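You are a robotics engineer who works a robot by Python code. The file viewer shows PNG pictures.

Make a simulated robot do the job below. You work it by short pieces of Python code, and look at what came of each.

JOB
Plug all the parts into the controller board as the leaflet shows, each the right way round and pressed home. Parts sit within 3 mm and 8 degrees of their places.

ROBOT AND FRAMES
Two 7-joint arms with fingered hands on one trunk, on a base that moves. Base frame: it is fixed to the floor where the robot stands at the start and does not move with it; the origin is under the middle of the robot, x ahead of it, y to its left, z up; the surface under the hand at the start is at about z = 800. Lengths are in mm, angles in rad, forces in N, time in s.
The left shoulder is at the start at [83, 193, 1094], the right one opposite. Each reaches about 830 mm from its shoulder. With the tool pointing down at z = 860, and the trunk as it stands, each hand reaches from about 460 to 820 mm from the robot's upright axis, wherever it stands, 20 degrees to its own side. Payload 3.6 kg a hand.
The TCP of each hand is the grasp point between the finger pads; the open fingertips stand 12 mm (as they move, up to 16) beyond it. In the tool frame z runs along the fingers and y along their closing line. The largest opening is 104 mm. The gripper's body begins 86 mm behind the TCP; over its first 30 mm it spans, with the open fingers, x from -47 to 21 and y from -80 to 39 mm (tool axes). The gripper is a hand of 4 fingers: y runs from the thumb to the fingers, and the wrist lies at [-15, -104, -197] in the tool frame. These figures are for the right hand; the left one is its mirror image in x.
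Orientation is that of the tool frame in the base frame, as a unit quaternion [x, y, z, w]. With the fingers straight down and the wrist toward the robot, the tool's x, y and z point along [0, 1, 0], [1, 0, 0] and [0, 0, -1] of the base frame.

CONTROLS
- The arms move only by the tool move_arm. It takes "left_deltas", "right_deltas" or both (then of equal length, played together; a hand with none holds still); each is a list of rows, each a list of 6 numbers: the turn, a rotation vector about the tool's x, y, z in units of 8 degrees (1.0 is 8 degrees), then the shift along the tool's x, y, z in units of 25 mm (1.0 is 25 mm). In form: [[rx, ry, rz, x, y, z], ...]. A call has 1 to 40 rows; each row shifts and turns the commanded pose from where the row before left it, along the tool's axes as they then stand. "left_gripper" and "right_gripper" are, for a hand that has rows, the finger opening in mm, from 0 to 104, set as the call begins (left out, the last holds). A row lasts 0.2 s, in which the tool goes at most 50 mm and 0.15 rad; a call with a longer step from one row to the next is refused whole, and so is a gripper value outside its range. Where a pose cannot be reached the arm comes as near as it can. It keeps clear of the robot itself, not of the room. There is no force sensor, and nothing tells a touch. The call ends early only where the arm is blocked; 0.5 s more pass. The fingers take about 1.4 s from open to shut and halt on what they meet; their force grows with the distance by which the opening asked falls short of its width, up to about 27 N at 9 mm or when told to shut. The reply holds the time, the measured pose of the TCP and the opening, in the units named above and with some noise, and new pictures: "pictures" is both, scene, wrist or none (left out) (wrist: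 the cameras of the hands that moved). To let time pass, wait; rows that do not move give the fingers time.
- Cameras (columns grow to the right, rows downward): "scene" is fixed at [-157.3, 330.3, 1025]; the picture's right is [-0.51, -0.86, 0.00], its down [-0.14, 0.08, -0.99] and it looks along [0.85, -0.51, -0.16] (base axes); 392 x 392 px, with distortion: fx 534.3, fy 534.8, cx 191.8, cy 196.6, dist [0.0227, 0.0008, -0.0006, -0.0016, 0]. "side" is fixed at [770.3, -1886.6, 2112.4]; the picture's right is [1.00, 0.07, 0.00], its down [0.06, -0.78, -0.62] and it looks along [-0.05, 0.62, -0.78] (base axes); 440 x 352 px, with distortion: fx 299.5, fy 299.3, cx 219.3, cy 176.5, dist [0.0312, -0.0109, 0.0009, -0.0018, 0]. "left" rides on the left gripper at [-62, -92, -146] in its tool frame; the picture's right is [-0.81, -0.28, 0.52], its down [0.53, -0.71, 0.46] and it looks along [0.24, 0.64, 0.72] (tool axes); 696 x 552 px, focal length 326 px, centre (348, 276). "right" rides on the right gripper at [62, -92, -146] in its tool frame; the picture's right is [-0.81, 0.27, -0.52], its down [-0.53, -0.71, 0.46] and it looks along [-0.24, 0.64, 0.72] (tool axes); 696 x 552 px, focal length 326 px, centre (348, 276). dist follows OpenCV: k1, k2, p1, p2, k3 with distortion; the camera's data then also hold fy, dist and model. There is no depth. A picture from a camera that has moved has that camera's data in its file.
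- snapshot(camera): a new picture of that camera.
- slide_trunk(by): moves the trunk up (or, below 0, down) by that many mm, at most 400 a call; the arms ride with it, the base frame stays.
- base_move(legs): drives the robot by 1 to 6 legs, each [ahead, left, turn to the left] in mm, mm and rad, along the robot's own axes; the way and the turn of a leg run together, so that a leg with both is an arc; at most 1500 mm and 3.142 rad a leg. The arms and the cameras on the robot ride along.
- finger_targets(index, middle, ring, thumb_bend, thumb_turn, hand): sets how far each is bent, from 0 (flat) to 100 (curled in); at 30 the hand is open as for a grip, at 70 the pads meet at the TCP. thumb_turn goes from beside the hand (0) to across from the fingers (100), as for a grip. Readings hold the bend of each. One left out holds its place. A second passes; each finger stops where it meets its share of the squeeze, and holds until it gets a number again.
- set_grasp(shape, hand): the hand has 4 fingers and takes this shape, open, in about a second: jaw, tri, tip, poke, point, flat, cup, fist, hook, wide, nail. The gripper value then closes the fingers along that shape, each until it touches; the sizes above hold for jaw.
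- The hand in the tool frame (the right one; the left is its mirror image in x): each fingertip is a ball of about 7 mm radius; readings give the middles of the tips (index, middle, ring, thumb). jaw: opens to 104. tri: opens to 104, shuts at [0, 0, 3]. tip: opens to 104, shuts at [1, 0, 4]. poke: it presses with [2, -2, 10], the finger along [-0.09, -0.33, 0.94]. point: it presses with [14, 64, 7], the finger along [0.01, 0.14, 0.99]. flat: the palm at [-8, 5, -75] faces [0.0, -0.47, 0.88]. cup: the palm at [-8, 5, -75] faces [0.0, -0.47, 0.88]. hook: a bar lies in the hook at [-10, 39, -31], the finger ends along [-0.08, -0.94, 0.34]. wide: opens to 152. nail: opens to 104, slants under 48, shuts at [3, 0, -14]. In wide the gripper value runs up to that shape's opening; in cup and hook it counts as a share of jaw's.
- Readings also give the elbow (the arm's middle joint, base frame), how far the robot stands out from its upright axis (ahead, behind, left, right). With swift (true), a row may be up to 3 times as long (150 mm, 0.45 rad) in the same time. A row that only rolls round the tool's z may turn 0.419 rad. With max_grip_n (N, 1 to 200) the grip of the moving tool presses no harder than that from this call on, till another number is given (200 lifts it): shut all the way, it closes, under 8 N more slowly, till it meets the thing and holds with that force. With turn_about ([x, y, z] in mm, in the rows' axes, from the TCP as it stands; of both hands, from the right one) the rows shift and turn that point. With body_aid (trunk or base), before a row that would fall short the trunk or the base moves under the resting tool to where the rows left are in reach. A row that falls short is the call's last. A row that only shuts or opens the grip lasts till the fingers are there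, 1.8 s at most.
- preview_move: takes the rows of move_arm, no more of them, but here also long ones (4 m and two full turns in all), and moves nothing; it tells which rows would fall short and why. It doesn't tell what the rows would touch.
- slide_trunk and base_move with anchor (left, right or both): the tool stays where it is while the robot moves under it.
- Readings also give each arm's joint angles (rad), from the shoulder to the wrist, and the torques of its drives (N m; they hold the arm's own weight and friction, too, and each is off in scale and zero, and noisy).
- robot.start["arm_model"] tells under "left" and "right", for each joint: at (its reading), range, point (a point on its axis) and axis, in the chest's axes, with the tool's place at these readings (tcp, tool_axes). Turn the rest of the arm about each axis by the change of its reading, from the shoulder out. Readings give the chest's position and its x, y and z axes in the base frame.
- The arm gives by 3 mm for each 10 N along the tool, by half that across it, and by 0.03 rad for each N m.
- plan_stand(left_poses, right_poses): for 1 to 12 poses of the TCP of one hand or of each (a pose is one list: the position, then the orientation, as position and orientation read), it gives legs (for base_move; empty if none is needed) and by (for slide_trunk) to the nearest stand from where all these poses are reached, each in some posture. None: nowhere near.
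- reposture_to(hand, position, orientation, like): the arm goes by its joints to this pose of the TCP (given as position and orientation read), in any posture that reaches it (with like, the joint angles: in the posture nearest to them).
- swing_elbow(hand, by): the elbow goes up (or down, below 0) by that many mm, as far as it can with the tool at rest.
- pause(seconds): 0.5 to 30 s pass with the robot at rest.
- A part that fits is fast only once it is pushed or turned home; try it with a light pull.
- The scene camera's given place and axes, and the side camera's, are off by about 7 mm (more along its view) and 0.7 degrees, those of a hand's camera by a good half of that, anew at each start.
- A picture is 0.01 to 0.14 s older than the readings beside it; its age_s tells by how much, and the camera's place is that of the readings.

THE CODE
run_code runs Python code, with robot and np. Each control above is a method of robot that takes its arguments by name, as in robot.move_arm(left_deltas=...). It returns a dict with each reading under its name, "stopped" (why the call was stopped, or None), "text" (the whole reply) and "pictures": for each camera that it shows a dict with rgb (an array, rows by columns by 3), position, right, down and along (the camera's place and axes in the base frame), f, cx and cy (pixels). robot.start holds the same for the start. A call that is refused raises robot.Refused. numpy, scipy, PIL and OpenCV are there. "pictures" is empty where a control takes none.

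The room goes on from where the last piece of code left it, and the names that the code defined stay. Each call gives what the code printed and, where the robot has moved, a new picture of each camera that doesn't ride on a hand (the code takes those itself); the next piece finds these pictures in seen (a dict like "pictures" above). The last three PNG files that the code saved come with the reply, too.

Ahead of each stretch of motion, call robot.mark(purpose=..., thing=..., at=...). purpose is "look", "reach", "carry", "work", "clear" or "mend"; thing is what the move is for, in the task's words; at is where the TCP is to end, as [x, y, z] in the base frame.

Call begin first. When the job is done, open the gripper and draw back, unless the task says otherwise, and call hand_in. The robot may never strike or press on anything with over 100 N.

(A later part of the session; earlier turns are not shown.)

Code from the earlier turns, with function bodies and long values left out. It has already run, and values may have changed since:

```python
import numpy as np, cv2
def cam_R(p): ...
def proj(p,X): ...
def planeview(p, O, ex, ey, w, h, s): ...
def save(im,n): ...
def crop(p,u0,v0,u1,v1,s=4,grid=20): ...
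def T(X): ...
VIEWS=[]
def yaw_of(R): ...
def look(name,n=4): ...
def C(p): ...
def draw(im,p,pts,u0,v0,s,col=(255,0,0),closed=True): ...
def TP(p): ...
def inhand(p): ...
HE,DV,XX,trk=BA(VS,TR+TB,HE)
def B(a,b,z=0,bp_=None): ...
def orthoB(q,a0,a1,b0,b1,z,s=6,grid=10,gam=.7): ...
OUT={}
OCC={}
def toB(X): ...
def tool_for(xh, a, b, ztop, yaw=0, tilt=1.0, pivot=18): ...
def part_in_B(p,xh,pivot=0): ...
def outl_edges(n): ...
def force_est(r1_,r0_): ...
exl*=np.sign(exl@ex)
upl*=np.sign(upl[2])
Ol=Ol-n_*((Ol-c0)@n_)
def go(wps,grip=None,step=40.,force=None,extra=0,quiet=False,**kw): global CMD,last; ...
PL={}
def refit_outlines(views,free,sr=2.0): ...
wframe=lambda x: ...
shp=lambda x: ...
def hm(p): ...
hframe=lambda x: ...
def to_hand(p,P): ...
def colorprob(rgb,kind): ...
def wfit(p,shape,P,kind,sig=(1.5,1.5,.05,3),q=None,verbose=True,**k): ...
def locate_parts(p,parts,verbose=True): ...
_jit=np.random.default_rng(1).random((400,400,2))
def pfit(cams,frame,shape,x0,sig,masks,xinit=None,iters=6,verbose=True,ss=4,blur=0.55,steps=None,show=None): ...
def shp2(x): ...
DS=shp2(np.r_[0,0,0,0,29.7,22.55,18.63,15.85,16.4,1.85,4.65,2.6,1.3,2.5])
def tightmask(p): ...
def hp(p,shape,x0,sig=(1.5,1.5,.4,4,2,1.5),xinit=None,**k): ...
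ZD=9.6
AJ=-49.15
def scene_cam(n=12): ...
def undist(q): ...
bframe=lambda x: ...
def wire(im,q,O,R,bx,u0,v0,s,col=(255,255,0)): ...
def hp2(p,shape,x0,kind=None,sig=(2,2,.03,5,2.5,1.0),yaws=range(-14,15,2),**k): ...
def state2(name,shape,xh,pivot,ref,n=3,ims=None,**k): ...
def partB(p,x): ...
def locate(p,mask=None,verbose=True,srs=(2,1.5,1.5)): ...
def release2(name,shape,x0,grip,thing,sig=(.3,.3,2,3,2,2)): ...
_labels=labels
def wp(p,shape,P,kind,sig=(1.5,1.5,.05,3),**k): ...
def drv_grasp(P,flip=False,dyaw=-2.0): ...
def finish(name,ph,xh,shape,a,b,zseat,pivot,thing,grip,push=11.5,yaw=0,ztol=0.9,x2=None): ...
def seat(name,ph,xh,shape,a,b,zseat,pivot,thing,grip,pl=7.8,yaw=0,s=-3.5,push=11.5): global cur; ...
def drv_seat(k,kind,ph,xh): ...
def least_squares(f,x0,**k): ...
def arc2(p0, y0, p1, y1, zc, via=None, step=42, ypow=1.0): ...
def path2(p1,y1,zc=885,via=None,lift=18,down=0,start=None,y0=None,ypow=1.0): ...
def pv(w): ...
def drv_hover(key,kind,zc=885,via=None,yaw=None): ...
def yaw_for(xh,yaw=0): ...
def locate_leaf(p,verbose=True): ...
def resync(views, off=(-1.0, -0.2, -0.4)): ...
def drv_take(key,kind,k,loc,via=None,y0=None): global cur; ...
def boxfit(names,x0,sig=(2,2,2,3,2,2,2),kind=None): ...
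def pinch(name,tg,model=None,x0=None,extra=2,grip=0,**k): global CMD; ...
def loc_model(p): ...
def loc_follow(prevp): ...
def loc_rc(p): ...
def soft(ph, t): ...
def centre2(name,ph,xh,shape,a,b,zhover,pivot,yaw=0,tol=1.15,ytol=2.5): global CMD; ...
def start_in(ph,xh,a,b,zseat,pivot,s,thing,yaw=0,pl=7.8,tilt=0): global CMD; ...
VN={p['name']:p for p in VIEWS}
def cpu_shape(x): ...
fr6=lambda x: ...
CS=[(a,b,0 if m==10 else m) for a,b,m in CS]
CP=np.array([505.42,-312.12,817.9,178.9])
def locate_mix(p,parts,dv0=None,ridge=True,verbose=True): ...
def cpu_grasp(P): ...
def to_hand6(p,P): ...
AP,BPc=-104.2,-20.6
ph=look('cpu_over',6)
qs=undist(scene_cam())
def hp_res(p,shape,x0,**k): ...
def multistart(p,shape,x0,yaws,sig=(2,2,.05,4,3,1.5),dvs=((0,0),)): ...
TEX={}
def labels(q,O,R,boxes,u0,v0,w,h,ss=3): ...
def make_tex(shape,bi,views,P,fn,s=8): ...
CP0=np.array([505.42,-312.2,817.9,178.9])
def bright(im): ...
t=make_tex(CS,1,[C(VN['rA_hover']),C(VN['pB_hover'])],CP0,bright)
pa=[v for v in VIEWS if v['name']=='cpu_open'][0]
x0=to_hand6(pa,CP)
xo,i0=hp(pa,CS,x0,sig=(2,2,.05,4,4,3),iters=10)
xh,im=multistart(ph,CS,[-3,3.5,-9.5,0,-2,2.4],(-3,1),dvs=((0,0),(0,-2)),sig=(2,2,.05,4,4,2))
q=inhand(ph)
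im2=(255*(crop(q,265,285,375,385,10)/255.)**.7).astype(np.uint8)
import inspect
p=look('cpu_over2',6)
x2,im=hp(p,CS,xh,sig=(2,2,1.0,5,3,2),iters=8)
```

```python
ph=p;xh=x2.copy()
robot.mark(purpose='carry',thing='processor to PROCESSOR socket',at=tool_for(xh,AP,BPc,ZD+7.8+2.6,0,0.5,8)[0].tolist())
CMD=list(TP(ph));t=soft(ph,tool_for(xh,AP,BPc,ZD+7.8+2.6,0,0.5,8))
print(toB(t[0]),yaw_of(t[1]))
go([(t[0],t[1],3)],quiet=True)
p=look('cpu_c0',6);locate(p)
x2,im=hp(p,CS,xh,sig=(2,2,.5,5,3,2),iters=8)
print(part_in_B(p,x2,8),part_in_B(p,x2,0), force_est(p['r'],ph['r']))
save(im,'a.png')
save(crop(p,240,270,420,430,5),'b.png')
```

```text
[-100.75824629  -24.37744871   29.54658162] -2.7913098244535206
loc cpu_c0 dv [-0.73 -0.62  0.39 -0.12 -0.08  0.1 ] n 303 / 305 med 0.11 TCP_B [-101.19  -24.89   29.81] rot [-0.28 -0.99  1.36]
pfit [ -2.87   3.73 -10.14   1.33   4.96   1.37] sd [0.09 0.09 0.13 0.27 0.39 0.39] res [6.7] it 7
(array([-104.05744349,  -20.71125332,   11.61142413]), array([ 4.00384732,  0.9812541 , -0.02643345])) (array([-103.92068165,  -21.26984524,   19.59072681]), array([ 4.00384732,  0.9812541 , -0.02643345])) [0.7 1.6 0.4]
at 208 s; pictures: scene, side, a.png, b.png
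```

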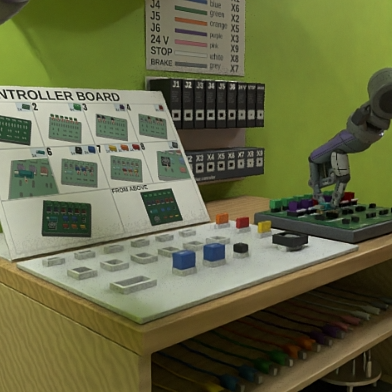

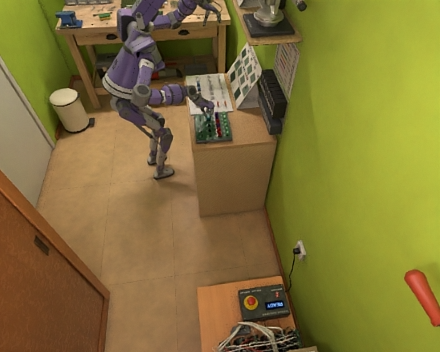

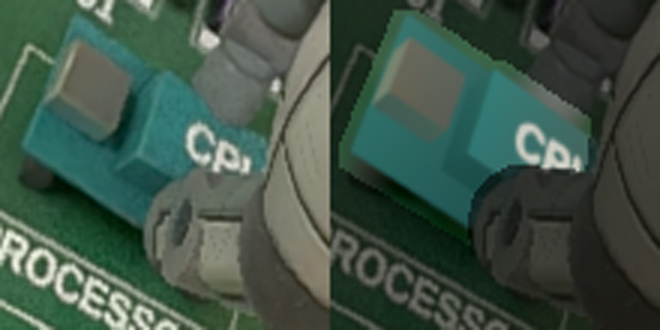

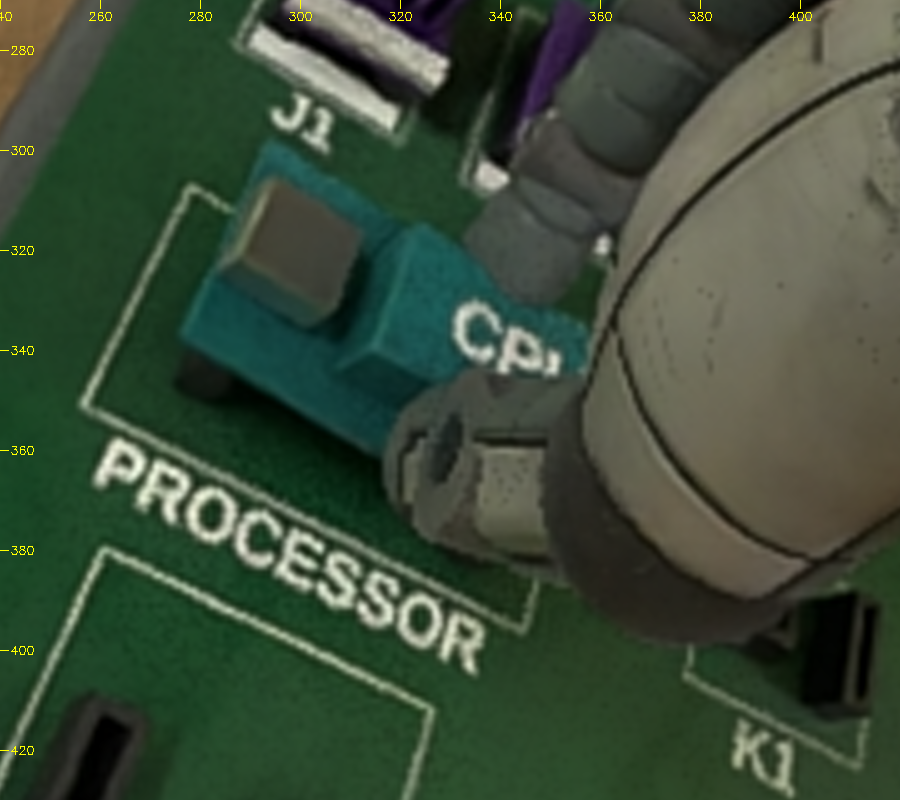

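```python
A_=crop(ph,265,290,365,370,7);B_=crop(p,265,290,365,370,7)
save(np.hstack([A_,B_]),'a.png')
# local shifts of patches
def patch_shift(p0,p1,u,v,h=9,r=4):
    a=p0['rgb'].astype(np.float32);b=p1['rgb'].astype(np.float32)
    up=8
    A=cv2.resize(a[v-h:v+h+1,u-h:u+h+1],None,fx=up,fy=up,interpolation=cv2.INTER_CUBIC)
    Bb=cv2.resize(b[v-h-r:v+h+r+1,u-h-r:u+h+r+1],None,fx=up,fy=up,interpolation=cv2.INTER_CUBIC)
    cc=cv2.matchTemplate(Bb,A,cv2.TM_CCOEFF_NORMED);_,mx,_,(i,j)=cv2.minMaxLoc(cc);return round(i/up-r,2),round(j/up-r,2),round(mx,2)
for nm,(u,v,h) in dict(usb=(298,320,9),cpu=(340,336,8),corner=(315,340,6),thumb=(335,358,10)).items(): print(nm,patch_shift(ph,p,u,v,h))
print(ph['r']['right_gripper_width'],p['r']['right_gripper_width'])
for q in (ph,p): print({k:v for k,v in q['r'].items() if 'tip' in k or 'bend' in k})
```

```text
usb (0.62, -0.88, 0.94)
cpu (0.0, 0.0, 0.98)
corner (0.62, -0.38, 0.98)
thumb (0.0, 0.0, 0.98)
12.2 12.2
{'left_bend': [30.0, 30.0, 30.0, 30.0, 97.0], 'left_fingertips': [[-5.6, 57.9, 3.3], [11.1, 59.1, 5.0], [28.1, 60.0, 0.2], [0.5, -58.3, 2.5]], 'right_bend': [65.0, 100.0, 100.0, 65.0, 100.0], 'right_fingertips': [[1.2, 13.5, 4.2], [-8.6, -1.8, -59.2], [-25.2, -3.9, -66.8], [-0.4, -14.4, 2.1]]}
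{'left_bend': [30.0, 30.0, 30.0, 30.0, 97.0], 'left_fingertips': [[-5.6, 57.9, 3.3], [11.1, 59.1, 5.0], [28.1, 60.0, 0.2], [0.5, -58.3, 2.5]], 'right_bend': [65.0, 100.0, 100.0, 65.0, 100.0], 'right_fingertips': [[1.2, 13.5, 4.2], [-8.6, -1.8, -59.2], [-25.2, -3.9, -66.8], [-0.4, -14.4, 2.1]]}
at 208 s; pictures: a.png
```

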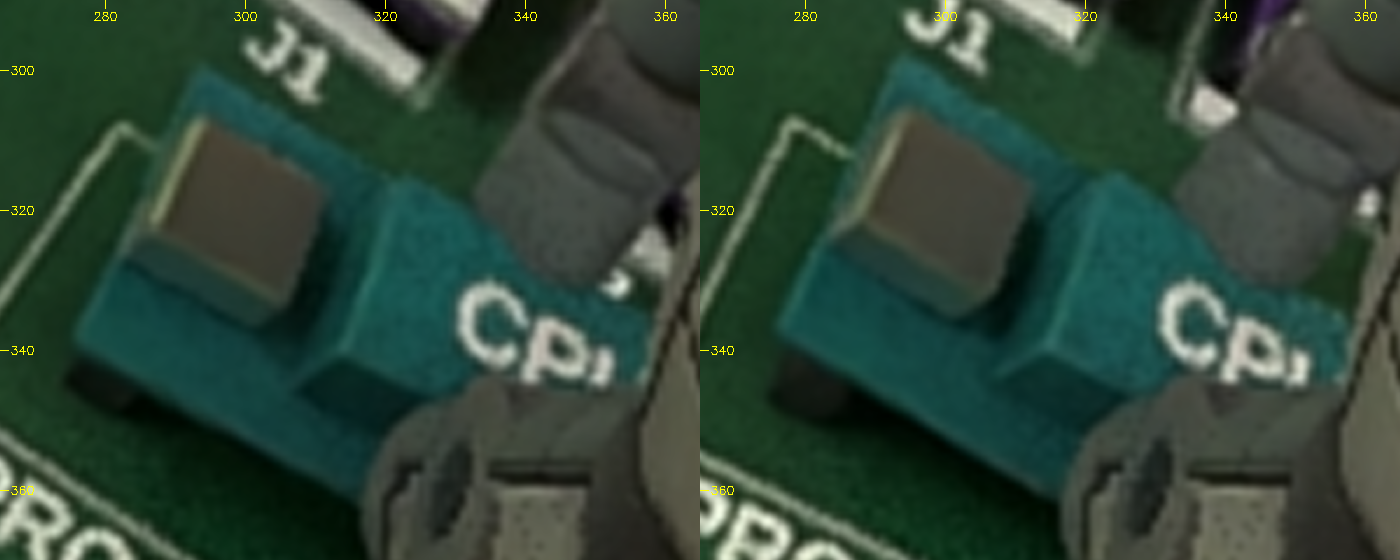

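```python
V={v['name']:v for v in VIEWS}
Pn=np.array([505.5,-312.5,817.9,-0.8])
print(to_hand(V['cpu_open'],CP).round(2), T(TP(V['cpu_open'])[0]).round(2), yaw_of(TP(V['cpu_open'])[1]))
ims=[crop(V[n],255,285,375,385,4) for n in ['cpu_open','cpu_closed','cpu_lift','cpu_over','cpu_over2','cpu_c0']]
save(np.vstack([np.hstack(ims[:3]),np.hstack(ims[3:])]),'a.png')
for n in ['cpu_closed','cpu_lift','cpu_over']:
    print(n,V[n]['r']['right_fingertips'],V[n]['r']['right_gripper_width'])
q=undist(scene_cam(30))
c=proj(q,B(AP,BPc,15));print(c)
u0,v0=int(c[0])-40,int(c[1])-25
im=crop(q,u0,v0,u0+80,v0+50,14,grid=10);im=(255*(im/255.)**.7).astype(np.uint8)
im2=im.copy()
O,R=bframe(partB(p,x2));wire(im2,q,O,R,CS,u0,v0,14)
for k in range(1,7):
    O,R=bframe([AJ,OUT['J%d'%k][1],ZD,0,0,0]);wire(im2,q,O,R,DS[:1],u0,v0,14,(255,0,255))
save(np.vstack([im,im2]),'b.png')
```

```text
[-2.06  2.71 -9.52  1.9   0.    0.  ] [ 503.98 -309.77  827.51] 177.29631071803078
cpu_closed [[0.0, 14.3, 3.6], [-9.0, -2.7, -52.1], [-24.7, -6.3, -60.9], [-0.2, -13.6, 2.2]] 16.5
cpu_lift [[1.9, 11.6, 5.0], [-9.2, -3.0, -57.1], [-24.9, -5.5, -64.3], [2.5, -13.2, 3.2]] 12.8
cpu_over [[1.2, 13.5, 4.2], [-8.6, -1.8, -59.2], [-25.2, -3.9, -66.8], [-0.4, -14.4, 2.1]] 12.2
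[326.99178211 210.04959739]
at 208 s; pictures: a.png, b.png
```

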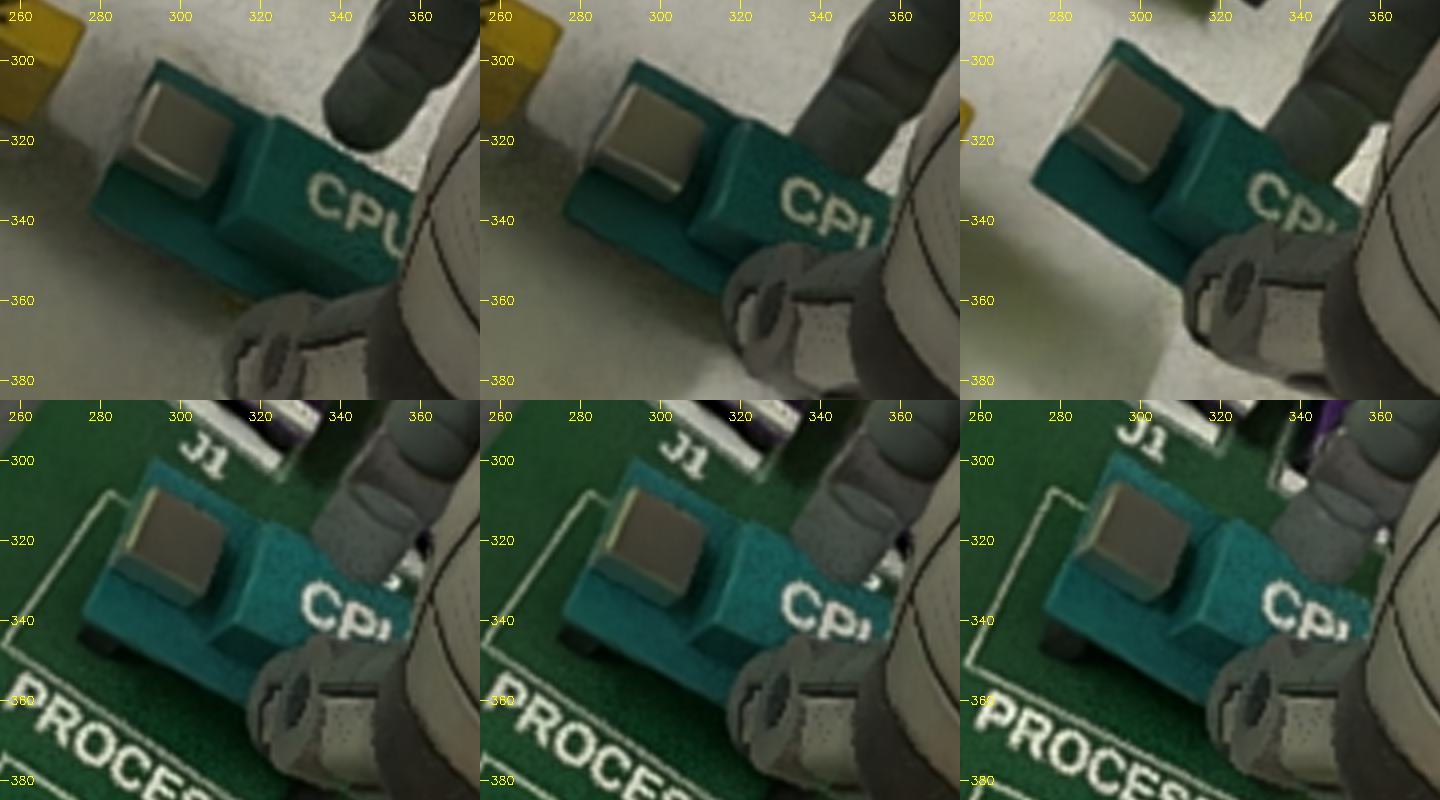

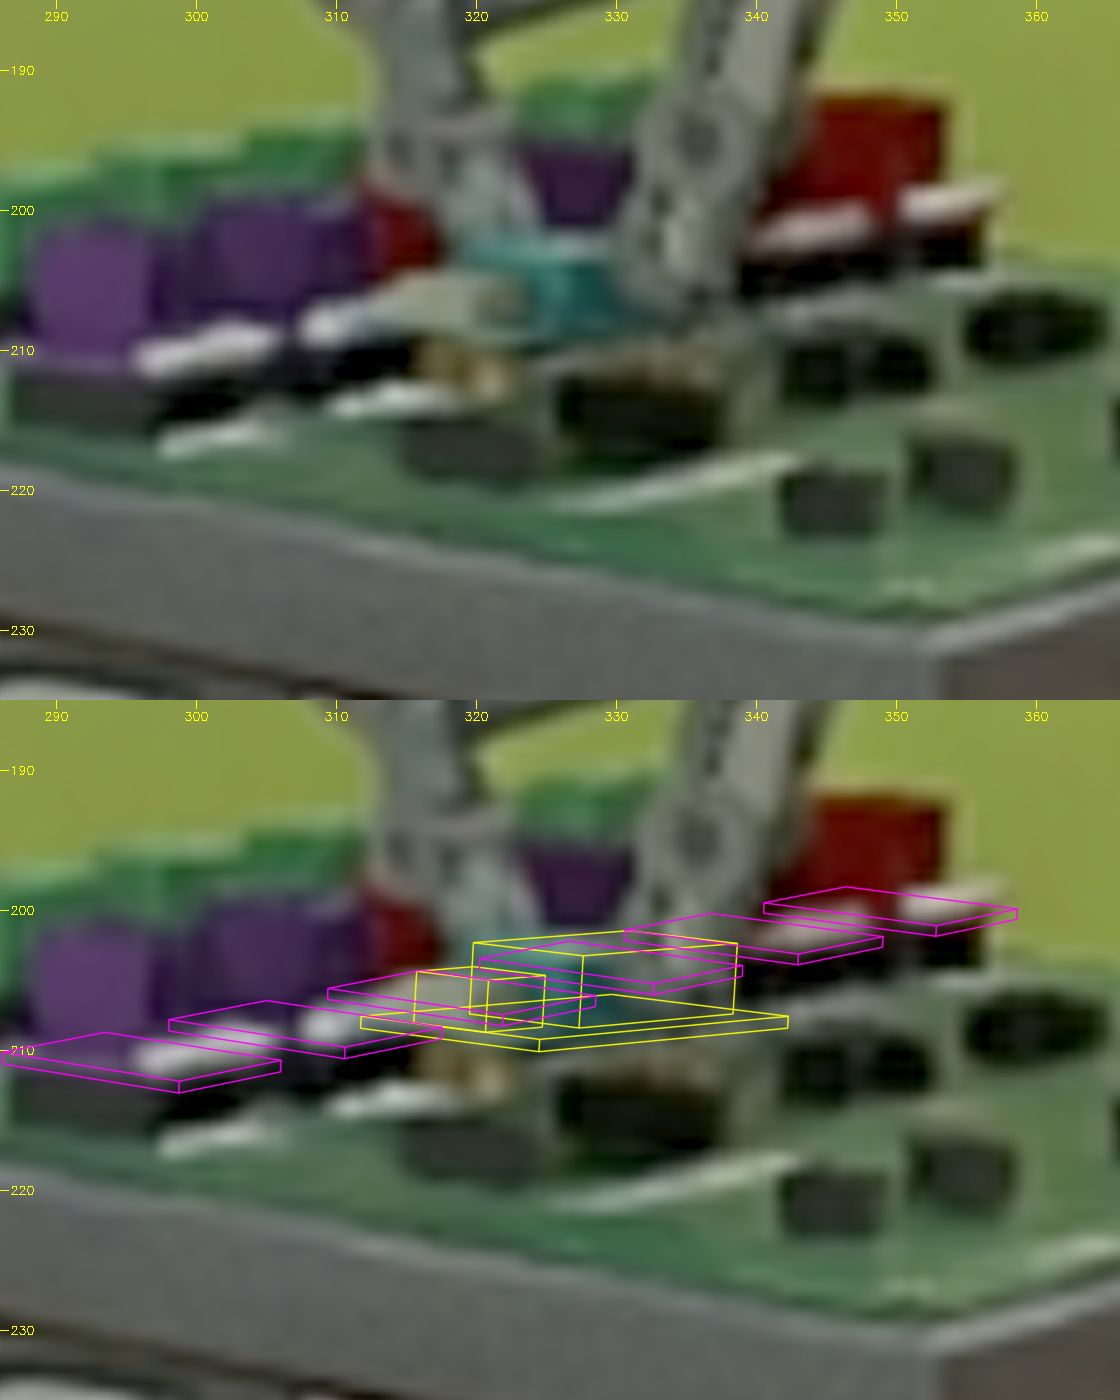

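```python
ph=p;xh=x2.copy()
start_in(ph,xh,AP,BPc,ZD,8,-3.0,'processor',0,7.8,tilt=0.7)
ims=[];p,x2=state2('cpu_a',CS,xh,8,ph,n=5,ims=ims)
print(part_in_B(p,x2,0))
q=undist(scene_cam(20))
im=crop(q,u0,v0,u0+80,v0+50,12,grid=10);im=(255*(im/255.)**.7).astype(np.uint8)
save(im,'b.png');save(ims[0],'a.png')
```

```text
cpu_a TCP [-101.43  -24.01   22.65] cmd [-101.41  -24.3    16.99] tip [-103.73  -20.94    4.3 ] rot [ 3.2  0.8 -0.2] inhand [ -2.5   3.2 -10.1   1.1   6.7   2. ] F [-2.1 -3.1 13.7]
(array([-103.61612839,  -21.38255881,   12.29115943]), array([ 3.19530302,  0.79912008, -0.24124823]))
at 210 s; pictures: scene, side, b.png, a.png
```

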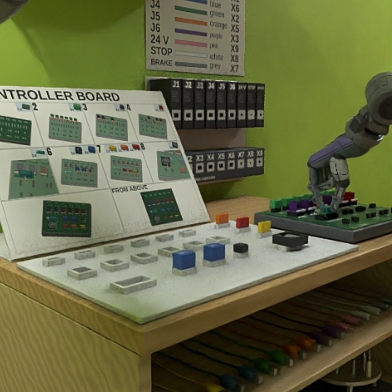

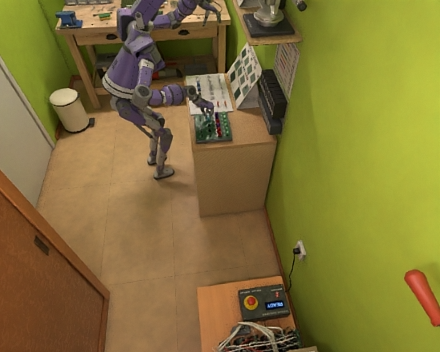

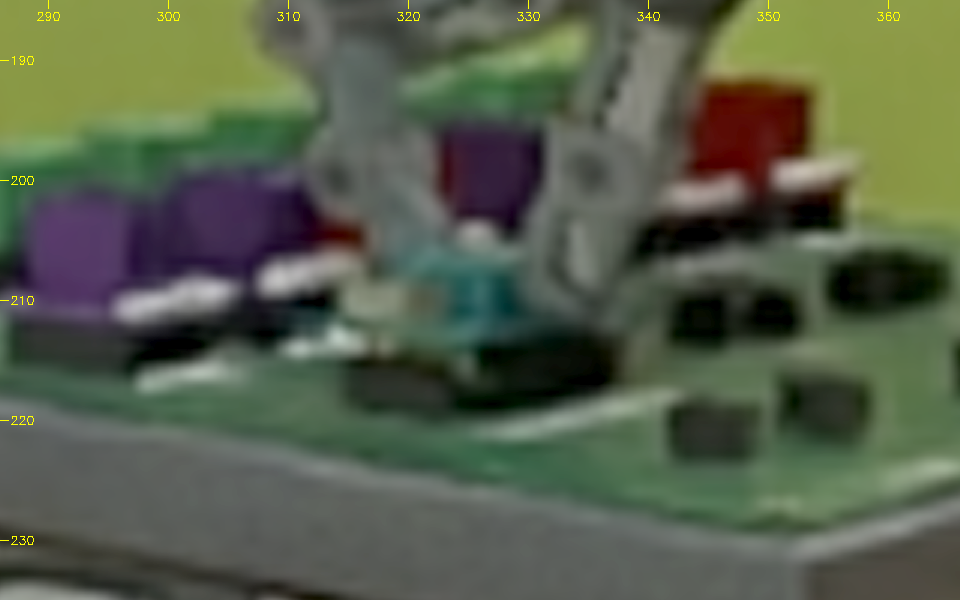

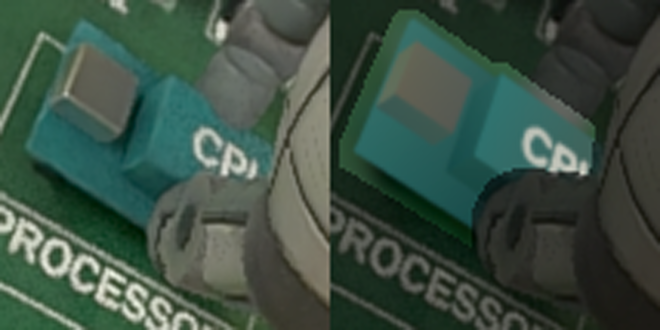

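```python
t=tool_for(x2,AP,BPc,ZD-11.5,0,0.4,8)
print(toB(t[0]))
go([(np.r_[CMD[0][:2],t[0][2]],t[1],2.7)],quiet=True)
ims=[];p,x3=state2('cpu_home',CS,x2,8,ph,n=5,ims=ims)
print(part_in_B(p,x3,0))
q=undist(scene_cam(20))
im=crop(q,u0,v0,u0+80,v0+50,12,grid=10);im=(255*(im/255.)**.7).astype(np.uint8)
save(im,'b.png');save(ims[0],'a.png')
```

```text
[-101.78737104  -23.93157501    8.38586877]
cpu_home TCP [-100.8   -23.43   20.25] cmd [-101.41  -24.3     8.39] tip [-103.78  -20.84    1.89] rot [-0.3  0.1 -0. ] inhand [ -3.3   3.1 -10.1   1.2   2.6   1.6] F [-5.8 -3.2 26.5]
(array([-103.76222762,  -20.78829198,    9.88855664]), array([-0.33827032,  0.11511162, -0.03622031]))
at 211 s; pictures: scene, side, b.png, a.png
```

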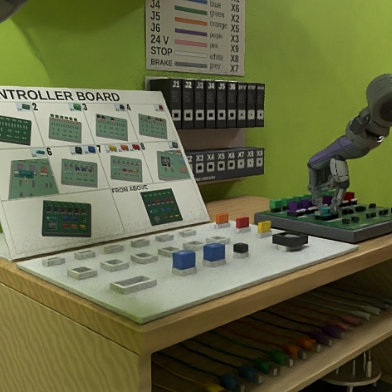

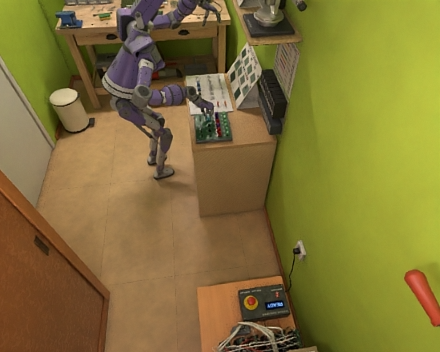

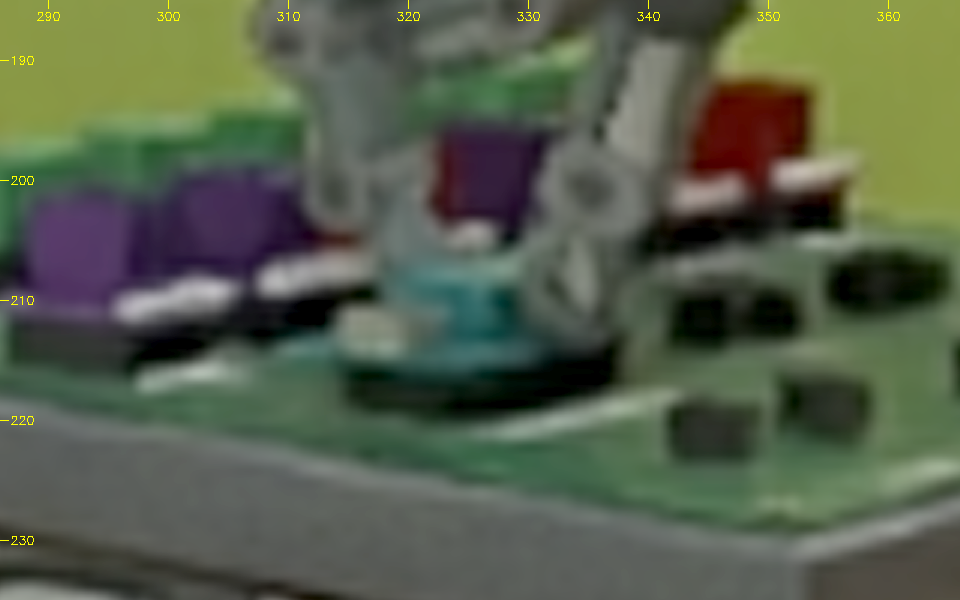

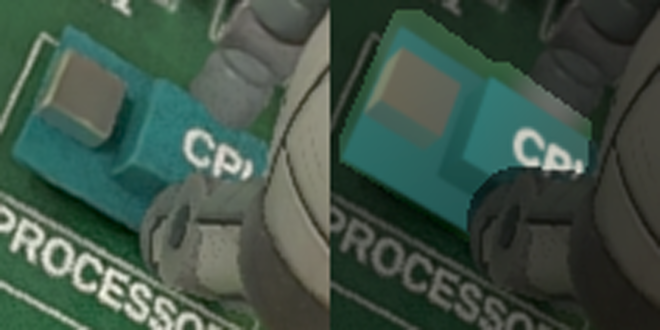

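```python
tph=TP(p)[0]
robot.mark(purpose='work',thing='light pull on processor',at=tph.tolist())
go([(np.r_[(CMD[0][:2]+tph[:2])/2,tph[2]+2.8],CMD[1],7)],quiet=True)
p,x4=state2('cpu_pull',CS,x3,8,ph)
print(part_in_B(p,x4,0))
assert TP(p)[0][2]-tph[2]<2.3,'came up'
p,x,im=release2('cpu',CS,[AP,BPc,ZD,0,0,0],27,'processor')
OCC['CPU']=[AP,BPc,27.6,57.4,7,10];OCC['CPUh']=[AP,BPc-5.85,17,35.8,7,19.2];OCC['CPUu']=[AP,BPc+22.35,11.1,12.7,7,16.5]
save(im,'a.png')
save(orthoB(C(p),-185,-80,-215,20,8,s=5),'b.png')
```

```text
cpu_pull TCP [-101.57  -23.74   21.58] cmd [-101.1   -23.87   23.05] tip [-104.6   -20.28    3.24] rot [-0.5 -0.3 -0.2] inhand [ -3.3   3.9 -10.1   1.    2.2   0.3] F [-2.6  0.8 -1.7]
(array([-104.64031798,  -20.20922765,   11.23748132]), array([-0.51602566, -0.27560539, -0.18672237]))
pfit [-104.09  -20.32   10.61    0.33    0.26   -1.15] sd [0.08 0.07 0.11 0.2  0.29 0.35] res [6.6] it 5
at 213 s; pictures: scene, side, a.png, b.png
```

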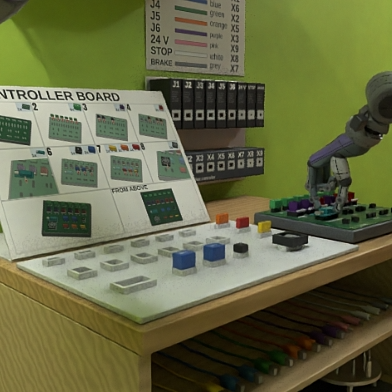

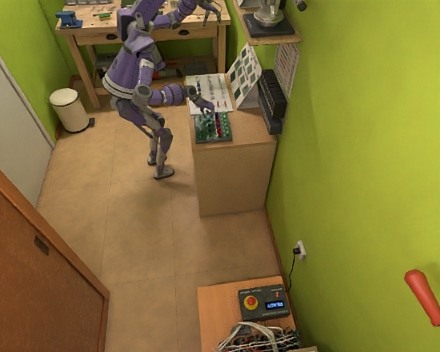

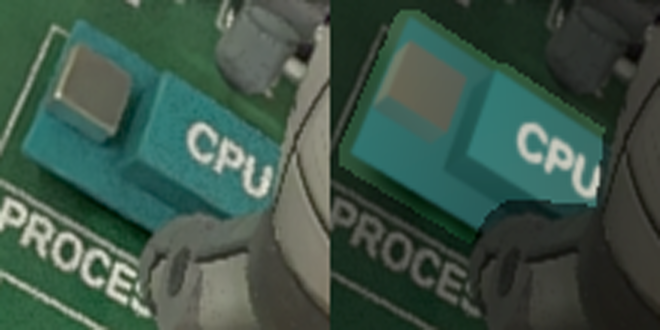

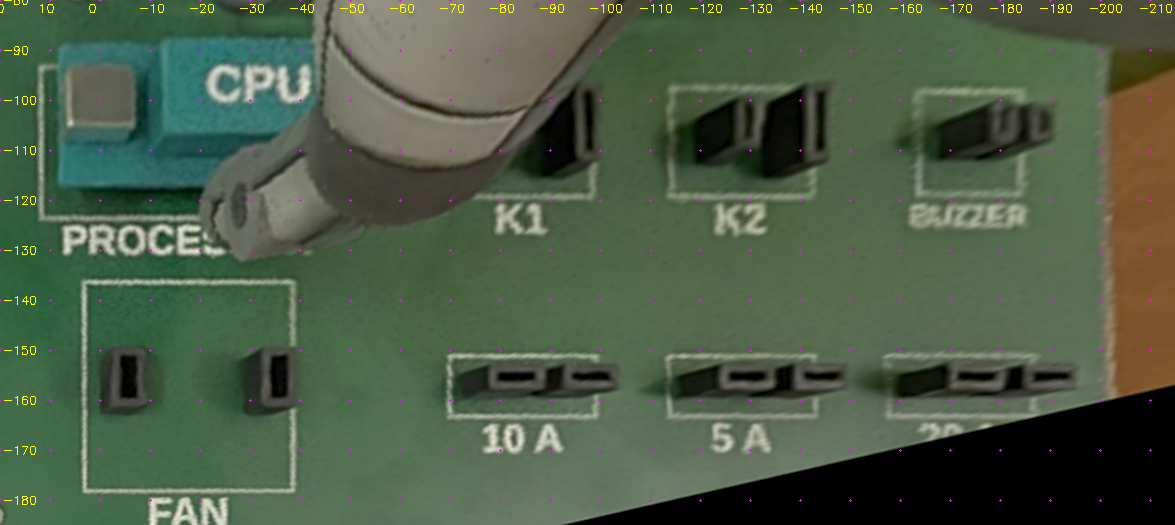

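```python
V={v['name']:v for v in VIEWS}
ims=[orthoB(C(V[n]),-128,-80,-40,16,9.6,s=9) for n in ['cpu_a','cpu_home','cpu_pull','cpu_rel']]
save(np.vstack([np.hstack(ims[:2]),np.hstack(ims[2:])]),'a.png')
def oshift(n0,n1,a0,a1,b0,b1,z,r=2.5,s=12):
    A=orthoB(C(V[n0]),a0,a1,b0,b1,z,s=s,grid=0).astype(np.float32);Bb=orthoB(C(V[n1]),a0-r,a1+r,b0-r,b1+r,z,s=s,grid=0).astype(np.float32)
    cc=cv2.matchTemplate(Bb,A,cv2.TM_CCOEFF_NORMED);_,mx,_,(i,j)=cv2.minMaxLoc(cc);return 'da %.2f db %.2f cc %.2f'%(-(j/s-r),-(i/s-r),mx)
for n in ['cpu_a','cpu_pull','cpu_rel']:
    print(n,'usb',oshift('cpu_home',n,-112,-96,-7,10,16.4),'| text',oshift('cpu_home',n,-109,-99,-28,-14,19.1),'| corner',oshift('cpu_home',n,-120,-113,2,10,9.6),'| board text',oshift('cpu_home',n,-132,-123,-15,5,0))
for k in range(1,7):
    pp=PL['J%d'%k];print(k,pfit([C(pp)],bframe,lambda x:DS,[AJ,OUT['J%d'%k][1],ZD,0,0,0],(.3,.3,2,3,2,2),[tightmask(pp)],verbose=False).round(2), [ (n,toB(TP(V[n])[0])[2].round(2)) for n in V if n.startswith('J%d_'%k) and ('home' in n or 'pull' in n)])
```

```text
cpu_a usb da 2.50 db -2.42 cc 0.93 | text da 1.67 db -2.42 cc 0.95 | corner da 2.25 db -1.75 cc 0.94 | board text da -0.00 db -0.00 cc 0.98
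cpu_pull usb da -0.00 db -0.08 cc 0.96 | text da -0.08 db -0.00 cc 0.96 | corner da -0.08 db -0.00 cc 0.97 | board text da -0.00 db -0.00 cc 0.98
cpu_rel usb da -0.08 db -0.08 cc 0.96 | text da -0.17 db -0.00 cc 0.95 | corner da -0.17 db -0.00 cc 0.98 | board text da -0.00 db -0.00 cc 0.98
1 [-49.15  -0.06   9.48   1.52   0.13   0.36] [('J1_home', np.float64(23.09)), ('J1_pull', np.float64(23.86))]
2 [-49.06 -37.22   9.57  -0.1   -0.58   0.27] [('J2_home', np.float64(23.42)), ('J2_pull', np.float64(23.56))]
3 [-48.81 -74.25   9.43   0.34  -0.34   0.28] [('J3_home', np.float64(21.88)), ('J3_pull', np.float64(23.01))]
4 [ -49.23 -111.05    9.68    1.41    0.73   -0.39] [('J4_home', np.float64(22.9)), ('J4_pull', np.float64(23.54))]
5 [ -48.97 -148.22    9.54    1.29   -0.06   -0.36] [('J5_home', np.float64(22.69)), ('J5_pull', np.float64(24.15))]
6 [ -48.9  -185.24    9.25    1.74   -0.08   -0.92] [('J6_home', np.float64(21.88)), ('J6_pull', np.float64(23.27))]
at 213 s; pictures: a.png
```

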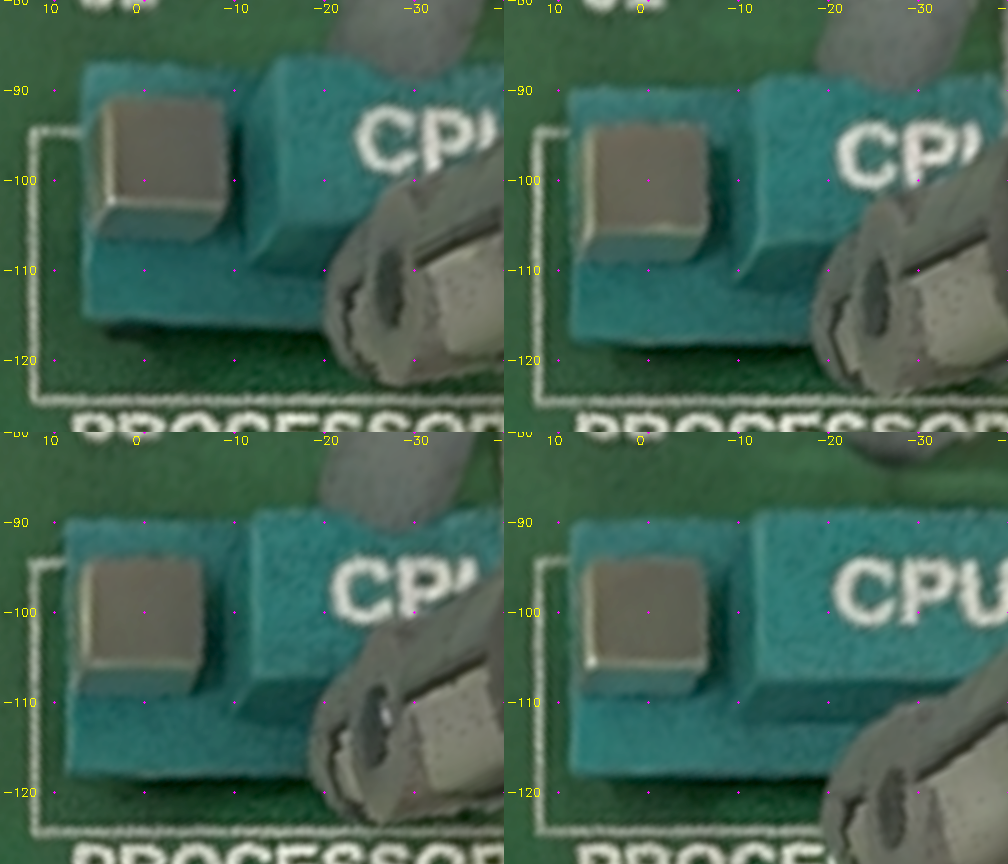

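```python
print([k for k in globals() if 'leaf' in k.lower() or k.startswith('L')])
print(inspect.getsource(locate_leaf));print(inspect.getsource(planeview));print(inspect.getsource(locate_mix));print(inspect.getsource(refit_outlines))
print([(v['name'],T(TP(v)[0]).round(0).tolist(),round(yaw_of(TP(v)[1]))) for v in VIEWS if not re.match(r'[JM]\d',v['name'])] if 're' in globals() else [(v['name'],T(TP(v)[0]).round(0).tolist(),round(yaw_of(TP(v)[1]))) for v in VIEWS if v['name'][0] not in 'JM'])
```

```text
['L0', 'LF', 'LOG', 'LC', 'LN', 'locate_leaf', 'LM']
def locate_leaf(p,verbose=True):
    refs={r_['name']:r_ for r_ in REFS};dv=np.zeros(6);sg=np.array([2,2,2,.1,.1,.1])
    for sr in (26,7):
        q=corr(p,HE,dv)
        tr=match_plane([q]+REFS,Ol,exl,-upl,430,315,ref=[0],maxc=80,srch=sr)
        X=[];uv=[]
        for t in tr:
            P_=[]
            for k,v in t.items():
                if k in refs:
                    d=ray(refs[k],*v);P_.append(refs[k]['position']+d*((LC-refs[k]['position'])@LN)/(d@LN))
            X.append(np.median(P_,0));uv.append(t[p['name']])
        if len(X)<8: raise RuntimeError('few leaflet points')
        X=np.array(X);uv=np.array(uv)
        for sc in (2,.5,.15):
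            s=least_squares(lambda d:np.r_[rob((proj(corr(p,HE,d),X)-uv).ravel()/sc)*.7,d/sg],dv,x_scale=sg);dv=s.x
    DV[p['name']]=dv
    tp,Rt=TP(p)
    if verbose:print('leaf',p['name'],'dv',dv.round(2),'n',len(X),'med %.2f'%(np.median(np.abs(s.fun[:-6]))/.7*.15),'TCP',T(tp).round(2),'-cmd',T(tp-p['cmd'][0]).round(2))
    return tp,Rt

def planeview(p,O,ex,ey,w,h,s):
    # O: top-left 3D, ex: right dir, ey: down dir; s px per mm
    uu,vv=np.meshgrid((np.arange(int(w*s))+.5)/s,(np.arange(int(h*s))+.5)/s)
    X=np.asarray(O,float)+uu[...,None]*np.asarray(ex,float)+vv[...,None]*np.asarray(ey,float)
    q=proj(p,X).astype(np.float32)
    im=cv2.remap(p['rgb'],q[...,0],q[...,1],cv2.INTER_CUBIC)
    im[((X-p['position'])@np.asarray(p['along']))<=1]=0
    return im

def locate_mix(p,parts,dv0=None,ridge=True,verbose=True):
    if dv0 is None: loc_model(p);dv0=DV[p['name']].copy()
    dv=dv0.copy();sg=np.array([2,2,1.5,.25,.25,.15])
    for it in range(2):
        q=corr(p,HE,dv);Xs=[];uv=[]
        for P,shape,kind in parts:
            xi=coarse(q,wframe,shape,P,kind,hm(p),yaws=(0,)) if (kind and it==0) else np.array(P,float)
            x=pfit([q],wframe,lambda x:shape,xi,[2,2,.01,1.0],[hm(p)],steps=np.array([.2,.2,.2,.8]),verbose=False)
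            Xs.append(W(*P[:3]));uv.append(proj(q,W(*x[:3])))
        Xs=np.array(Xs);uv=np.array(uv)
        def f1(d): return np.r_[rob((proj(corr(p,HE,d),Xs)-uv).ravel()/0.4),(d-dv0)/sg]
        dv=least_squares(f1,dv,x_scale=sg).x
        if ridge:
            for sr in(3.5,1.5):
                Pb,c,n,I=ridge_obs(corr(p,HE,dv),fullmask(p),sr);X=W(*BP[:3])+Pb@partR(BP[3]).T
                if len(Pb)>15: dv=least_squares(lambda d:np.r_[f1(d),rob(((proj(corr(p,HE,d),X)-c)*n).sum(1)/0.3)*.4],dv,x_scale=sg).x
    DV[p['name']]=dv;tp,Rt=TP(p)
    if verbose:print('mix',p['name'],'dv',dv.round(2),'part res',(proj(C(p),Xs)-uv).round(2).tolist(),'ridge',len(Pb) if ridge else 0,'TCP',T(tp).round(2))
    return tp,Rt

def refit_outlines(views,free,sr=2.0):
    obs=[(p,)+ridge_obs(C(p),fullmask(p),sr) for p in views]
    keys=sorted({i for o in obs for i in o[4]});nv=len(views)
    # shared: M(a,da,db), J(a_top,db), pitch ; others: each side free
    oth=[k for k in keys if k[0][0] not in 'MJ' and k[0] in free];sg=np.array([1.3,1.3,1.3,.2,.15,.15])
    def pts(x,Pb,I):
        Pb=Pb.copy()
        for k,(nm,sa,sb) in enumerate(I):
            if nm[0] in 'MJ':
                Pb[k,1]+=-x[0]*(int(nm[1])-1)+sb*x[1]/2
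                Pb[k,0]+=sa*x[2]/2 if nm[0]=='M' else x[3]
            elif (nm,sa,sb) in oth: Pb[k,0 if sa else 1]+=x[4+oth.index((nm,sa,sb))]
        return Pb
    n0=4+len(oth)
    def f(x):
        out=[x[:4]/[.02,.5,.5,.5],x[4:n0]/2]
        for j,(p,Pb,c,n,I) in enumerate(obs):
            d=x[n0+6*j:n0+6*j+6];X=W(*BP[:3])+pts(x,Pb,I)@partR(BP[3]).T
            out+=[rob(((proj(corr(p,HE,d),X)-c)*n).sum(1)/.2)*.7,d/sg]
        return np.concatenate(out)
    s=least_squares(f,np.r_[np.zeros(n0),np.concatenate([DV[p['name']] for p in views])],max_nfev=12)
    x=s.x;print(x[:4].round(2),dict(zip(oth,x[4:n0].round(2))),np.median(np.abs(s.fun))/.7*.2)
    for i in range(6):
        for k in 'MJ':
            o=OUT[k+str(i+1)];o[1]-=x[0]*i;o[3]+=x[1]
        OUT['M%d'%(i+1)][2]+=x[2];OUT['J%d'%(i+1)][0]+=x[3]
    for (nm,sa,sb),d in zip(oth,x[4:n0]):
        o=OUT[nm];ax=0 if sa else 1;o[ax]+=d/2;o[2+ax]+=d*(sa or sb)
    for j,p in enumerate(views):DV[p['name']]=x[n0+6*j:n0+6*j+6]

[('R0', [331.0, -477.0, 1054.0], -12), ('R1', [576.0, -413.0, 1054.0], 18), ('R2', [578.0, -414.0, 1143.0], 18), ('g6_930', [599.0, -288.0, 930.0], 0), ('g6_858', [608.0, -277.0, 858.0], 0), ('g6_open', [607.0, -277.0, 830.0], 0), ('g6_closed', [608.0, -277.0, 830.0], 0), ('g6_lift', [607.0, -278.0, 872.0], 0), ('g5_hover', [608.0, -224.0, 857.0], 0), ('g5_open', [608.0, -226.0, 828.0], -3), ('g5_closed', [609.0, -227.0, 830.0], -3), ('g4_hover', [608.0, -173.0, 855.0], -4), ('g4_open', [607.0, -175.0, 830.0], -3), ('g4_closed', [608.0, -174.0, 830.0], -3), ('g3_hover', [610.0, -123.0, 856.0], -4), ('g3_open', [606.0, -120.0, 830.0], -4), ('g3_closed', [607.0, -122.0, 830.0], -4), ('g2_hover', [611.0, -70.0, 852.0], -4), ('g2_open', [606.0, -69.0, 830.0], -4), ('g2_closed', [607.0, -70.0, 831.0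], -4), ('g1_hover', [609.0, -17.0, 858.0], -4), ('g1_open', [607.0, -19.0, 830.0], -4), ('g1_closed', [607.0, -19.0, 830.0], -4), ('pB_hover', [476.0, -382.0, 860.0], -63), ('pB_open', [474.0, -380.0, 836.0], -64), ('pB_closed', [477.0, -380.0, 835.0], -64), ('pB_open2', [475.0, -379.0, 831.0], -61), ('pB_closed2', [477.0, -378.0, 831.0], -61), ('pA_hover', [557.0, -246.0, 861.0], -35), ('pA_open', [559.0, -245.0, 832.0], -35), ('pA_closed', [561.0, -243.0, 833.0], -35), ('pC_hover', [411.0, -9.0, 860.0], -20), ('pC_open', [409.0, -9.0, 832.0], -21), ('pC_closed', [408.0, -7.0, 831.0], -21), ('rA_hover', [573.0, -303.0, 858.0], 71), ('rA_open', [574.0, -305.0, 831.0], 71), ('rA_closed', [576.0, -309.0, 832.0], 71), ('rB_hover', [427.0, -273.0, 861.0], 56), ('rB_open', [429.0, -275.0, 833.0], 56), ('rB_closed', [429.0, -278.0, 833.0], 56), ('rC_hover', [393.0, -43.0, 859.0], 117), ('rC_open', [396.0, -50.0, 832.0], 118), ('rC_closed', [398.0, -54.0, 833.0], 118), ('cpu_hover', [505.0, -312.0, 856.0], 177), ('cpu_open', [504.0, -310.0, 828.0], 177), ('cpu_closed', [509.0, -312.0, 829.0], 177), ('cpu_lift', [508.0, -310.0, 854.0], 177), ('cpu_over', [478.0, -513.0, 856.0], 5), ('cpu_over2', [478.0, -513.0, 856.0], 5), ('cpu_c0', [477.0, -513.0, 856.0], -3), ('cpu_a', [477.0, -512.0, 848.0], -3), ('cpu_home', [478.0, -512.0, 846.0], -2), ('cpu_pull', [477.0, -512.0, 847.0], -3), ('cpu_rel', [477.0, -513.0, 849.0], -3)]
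at 213 s; pictures: none, as the robot has not moved
```

```python
def leafview(names,x0,y0,w,h,s):
    acc=0;n=0
    for nm in names:
        q=C(V[nm]);im=planeview(q,Ol+x0*exl-y0*upl,exl,-upl,w,h,s).astype(float)
        acc=acc+im;n+=1
    im=acc/n;return (255*(np.clip(im/np.percentile(im,99),0,1))**.8).astype(np.uint8)
save(np.vstack([leafview(['R1'],0,0,430,315,2.4),leafview(['g6_930'],0,0,430,315,2.4)]),'a.png')
```

```text
at 213 s; pictures: a.png
```

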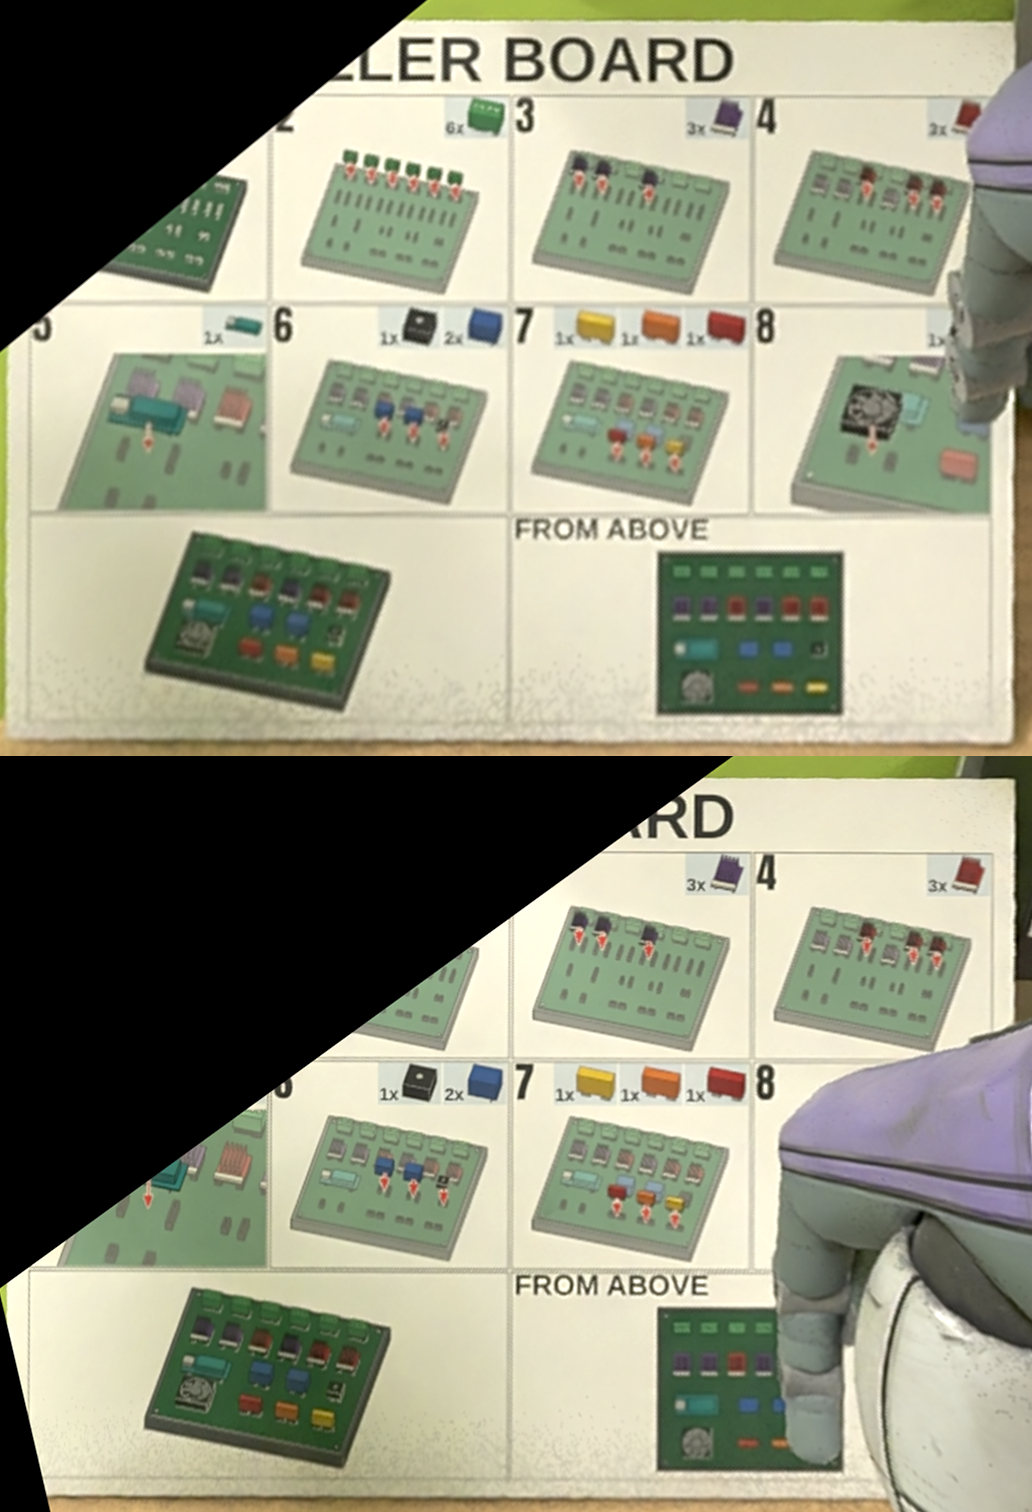

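```python
def leafres(nm,x,y):
    q=C(V[nm]);X=Ol+x*exl-y*upl
    if (X-q['position'])@q['along']<20: return 0
    c=proj(q,np.array([X,X+exl,X-upl]));
    if not(10<c[0,0]<686 and 10<c[0,1]<542):return 0
    if hm(V[nm])[int(c[0,1]),int(c[0,0])]:return 0
    return np.sqrt(abs(np.cross(c[1]-c[0],c[2]-c[0])))
def bestleaf(x,y,k=4):
    r=sorted([(leafres(n,x,y),n) for n in V if n in DV],reverse=True)[:k];print(x,y,[(round(a,2),b) for a,b in r]);return [b for a,b in r]
ims=[]
for (x0,y0,w,h) in [(150,125,65,22),(150,160,65,30),(305,255,50,22),(275,260,50,40),(335,152,60,40),(372,125,45,22)]:
    b=bestleaf(x0+w/2,y0+h/2)
    ims.append(np.hstack([cv2.resize(leafview([n],x0,y0,w,h,700/w),(700,int(700*h/w))) for n in b[:2]]))
save(np.vstack(ims[:3]),'a.png');save(np.vstack(ims[3:]),'b.png')
```

```text
182.5 136.0 [(np.float64(1.85), 'g4_closed'), (np.float64(1.78), 'g5_hover'), (np.float64(1.67), 'g4_hover'), (np.float64(1.66), 'g3_closed')]
182.5 175.0 [(np.float64(1.89), 'g5_closed'), (np.float64(1.77), 'g6_858'), (np.float64(1.69), 'g4_closed'), (np.float64(1.67), 'g6_lift')]
330.0 266.0 [(np.float64(1.89), 'M2_rel'), (np.float64(1.89), 'M2_home'), (np.float64(1.88), 'M2_pull'), (np.float64(1.87), 'M2_-2.5')]
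300.0 280.0 [(np.float64(1.96), 'M2_home'), (np.float64(1.96), 'M2_rel'), (np.float64(1.95), 'M2_pull'), (np.float64(1.94), 'M2_-2.5')]
365.0 172.0 [(np.float64(1.75), 'M1_way'), (np.float64(1.47), 'g6_closed'), (np.float64(1.47), 'g6_open'), (np.float64(1.33), 'g5_closed')]
394.5 136.0 [(np.float64(1.51), 'g6_closed'), (np.float64(1.51), 'g6_open'), (np.float64(1.35), 'g6_858'), (np.float64(1.35), 'g5_closed')]
at 213 s; pictures: a.png, b.png
```

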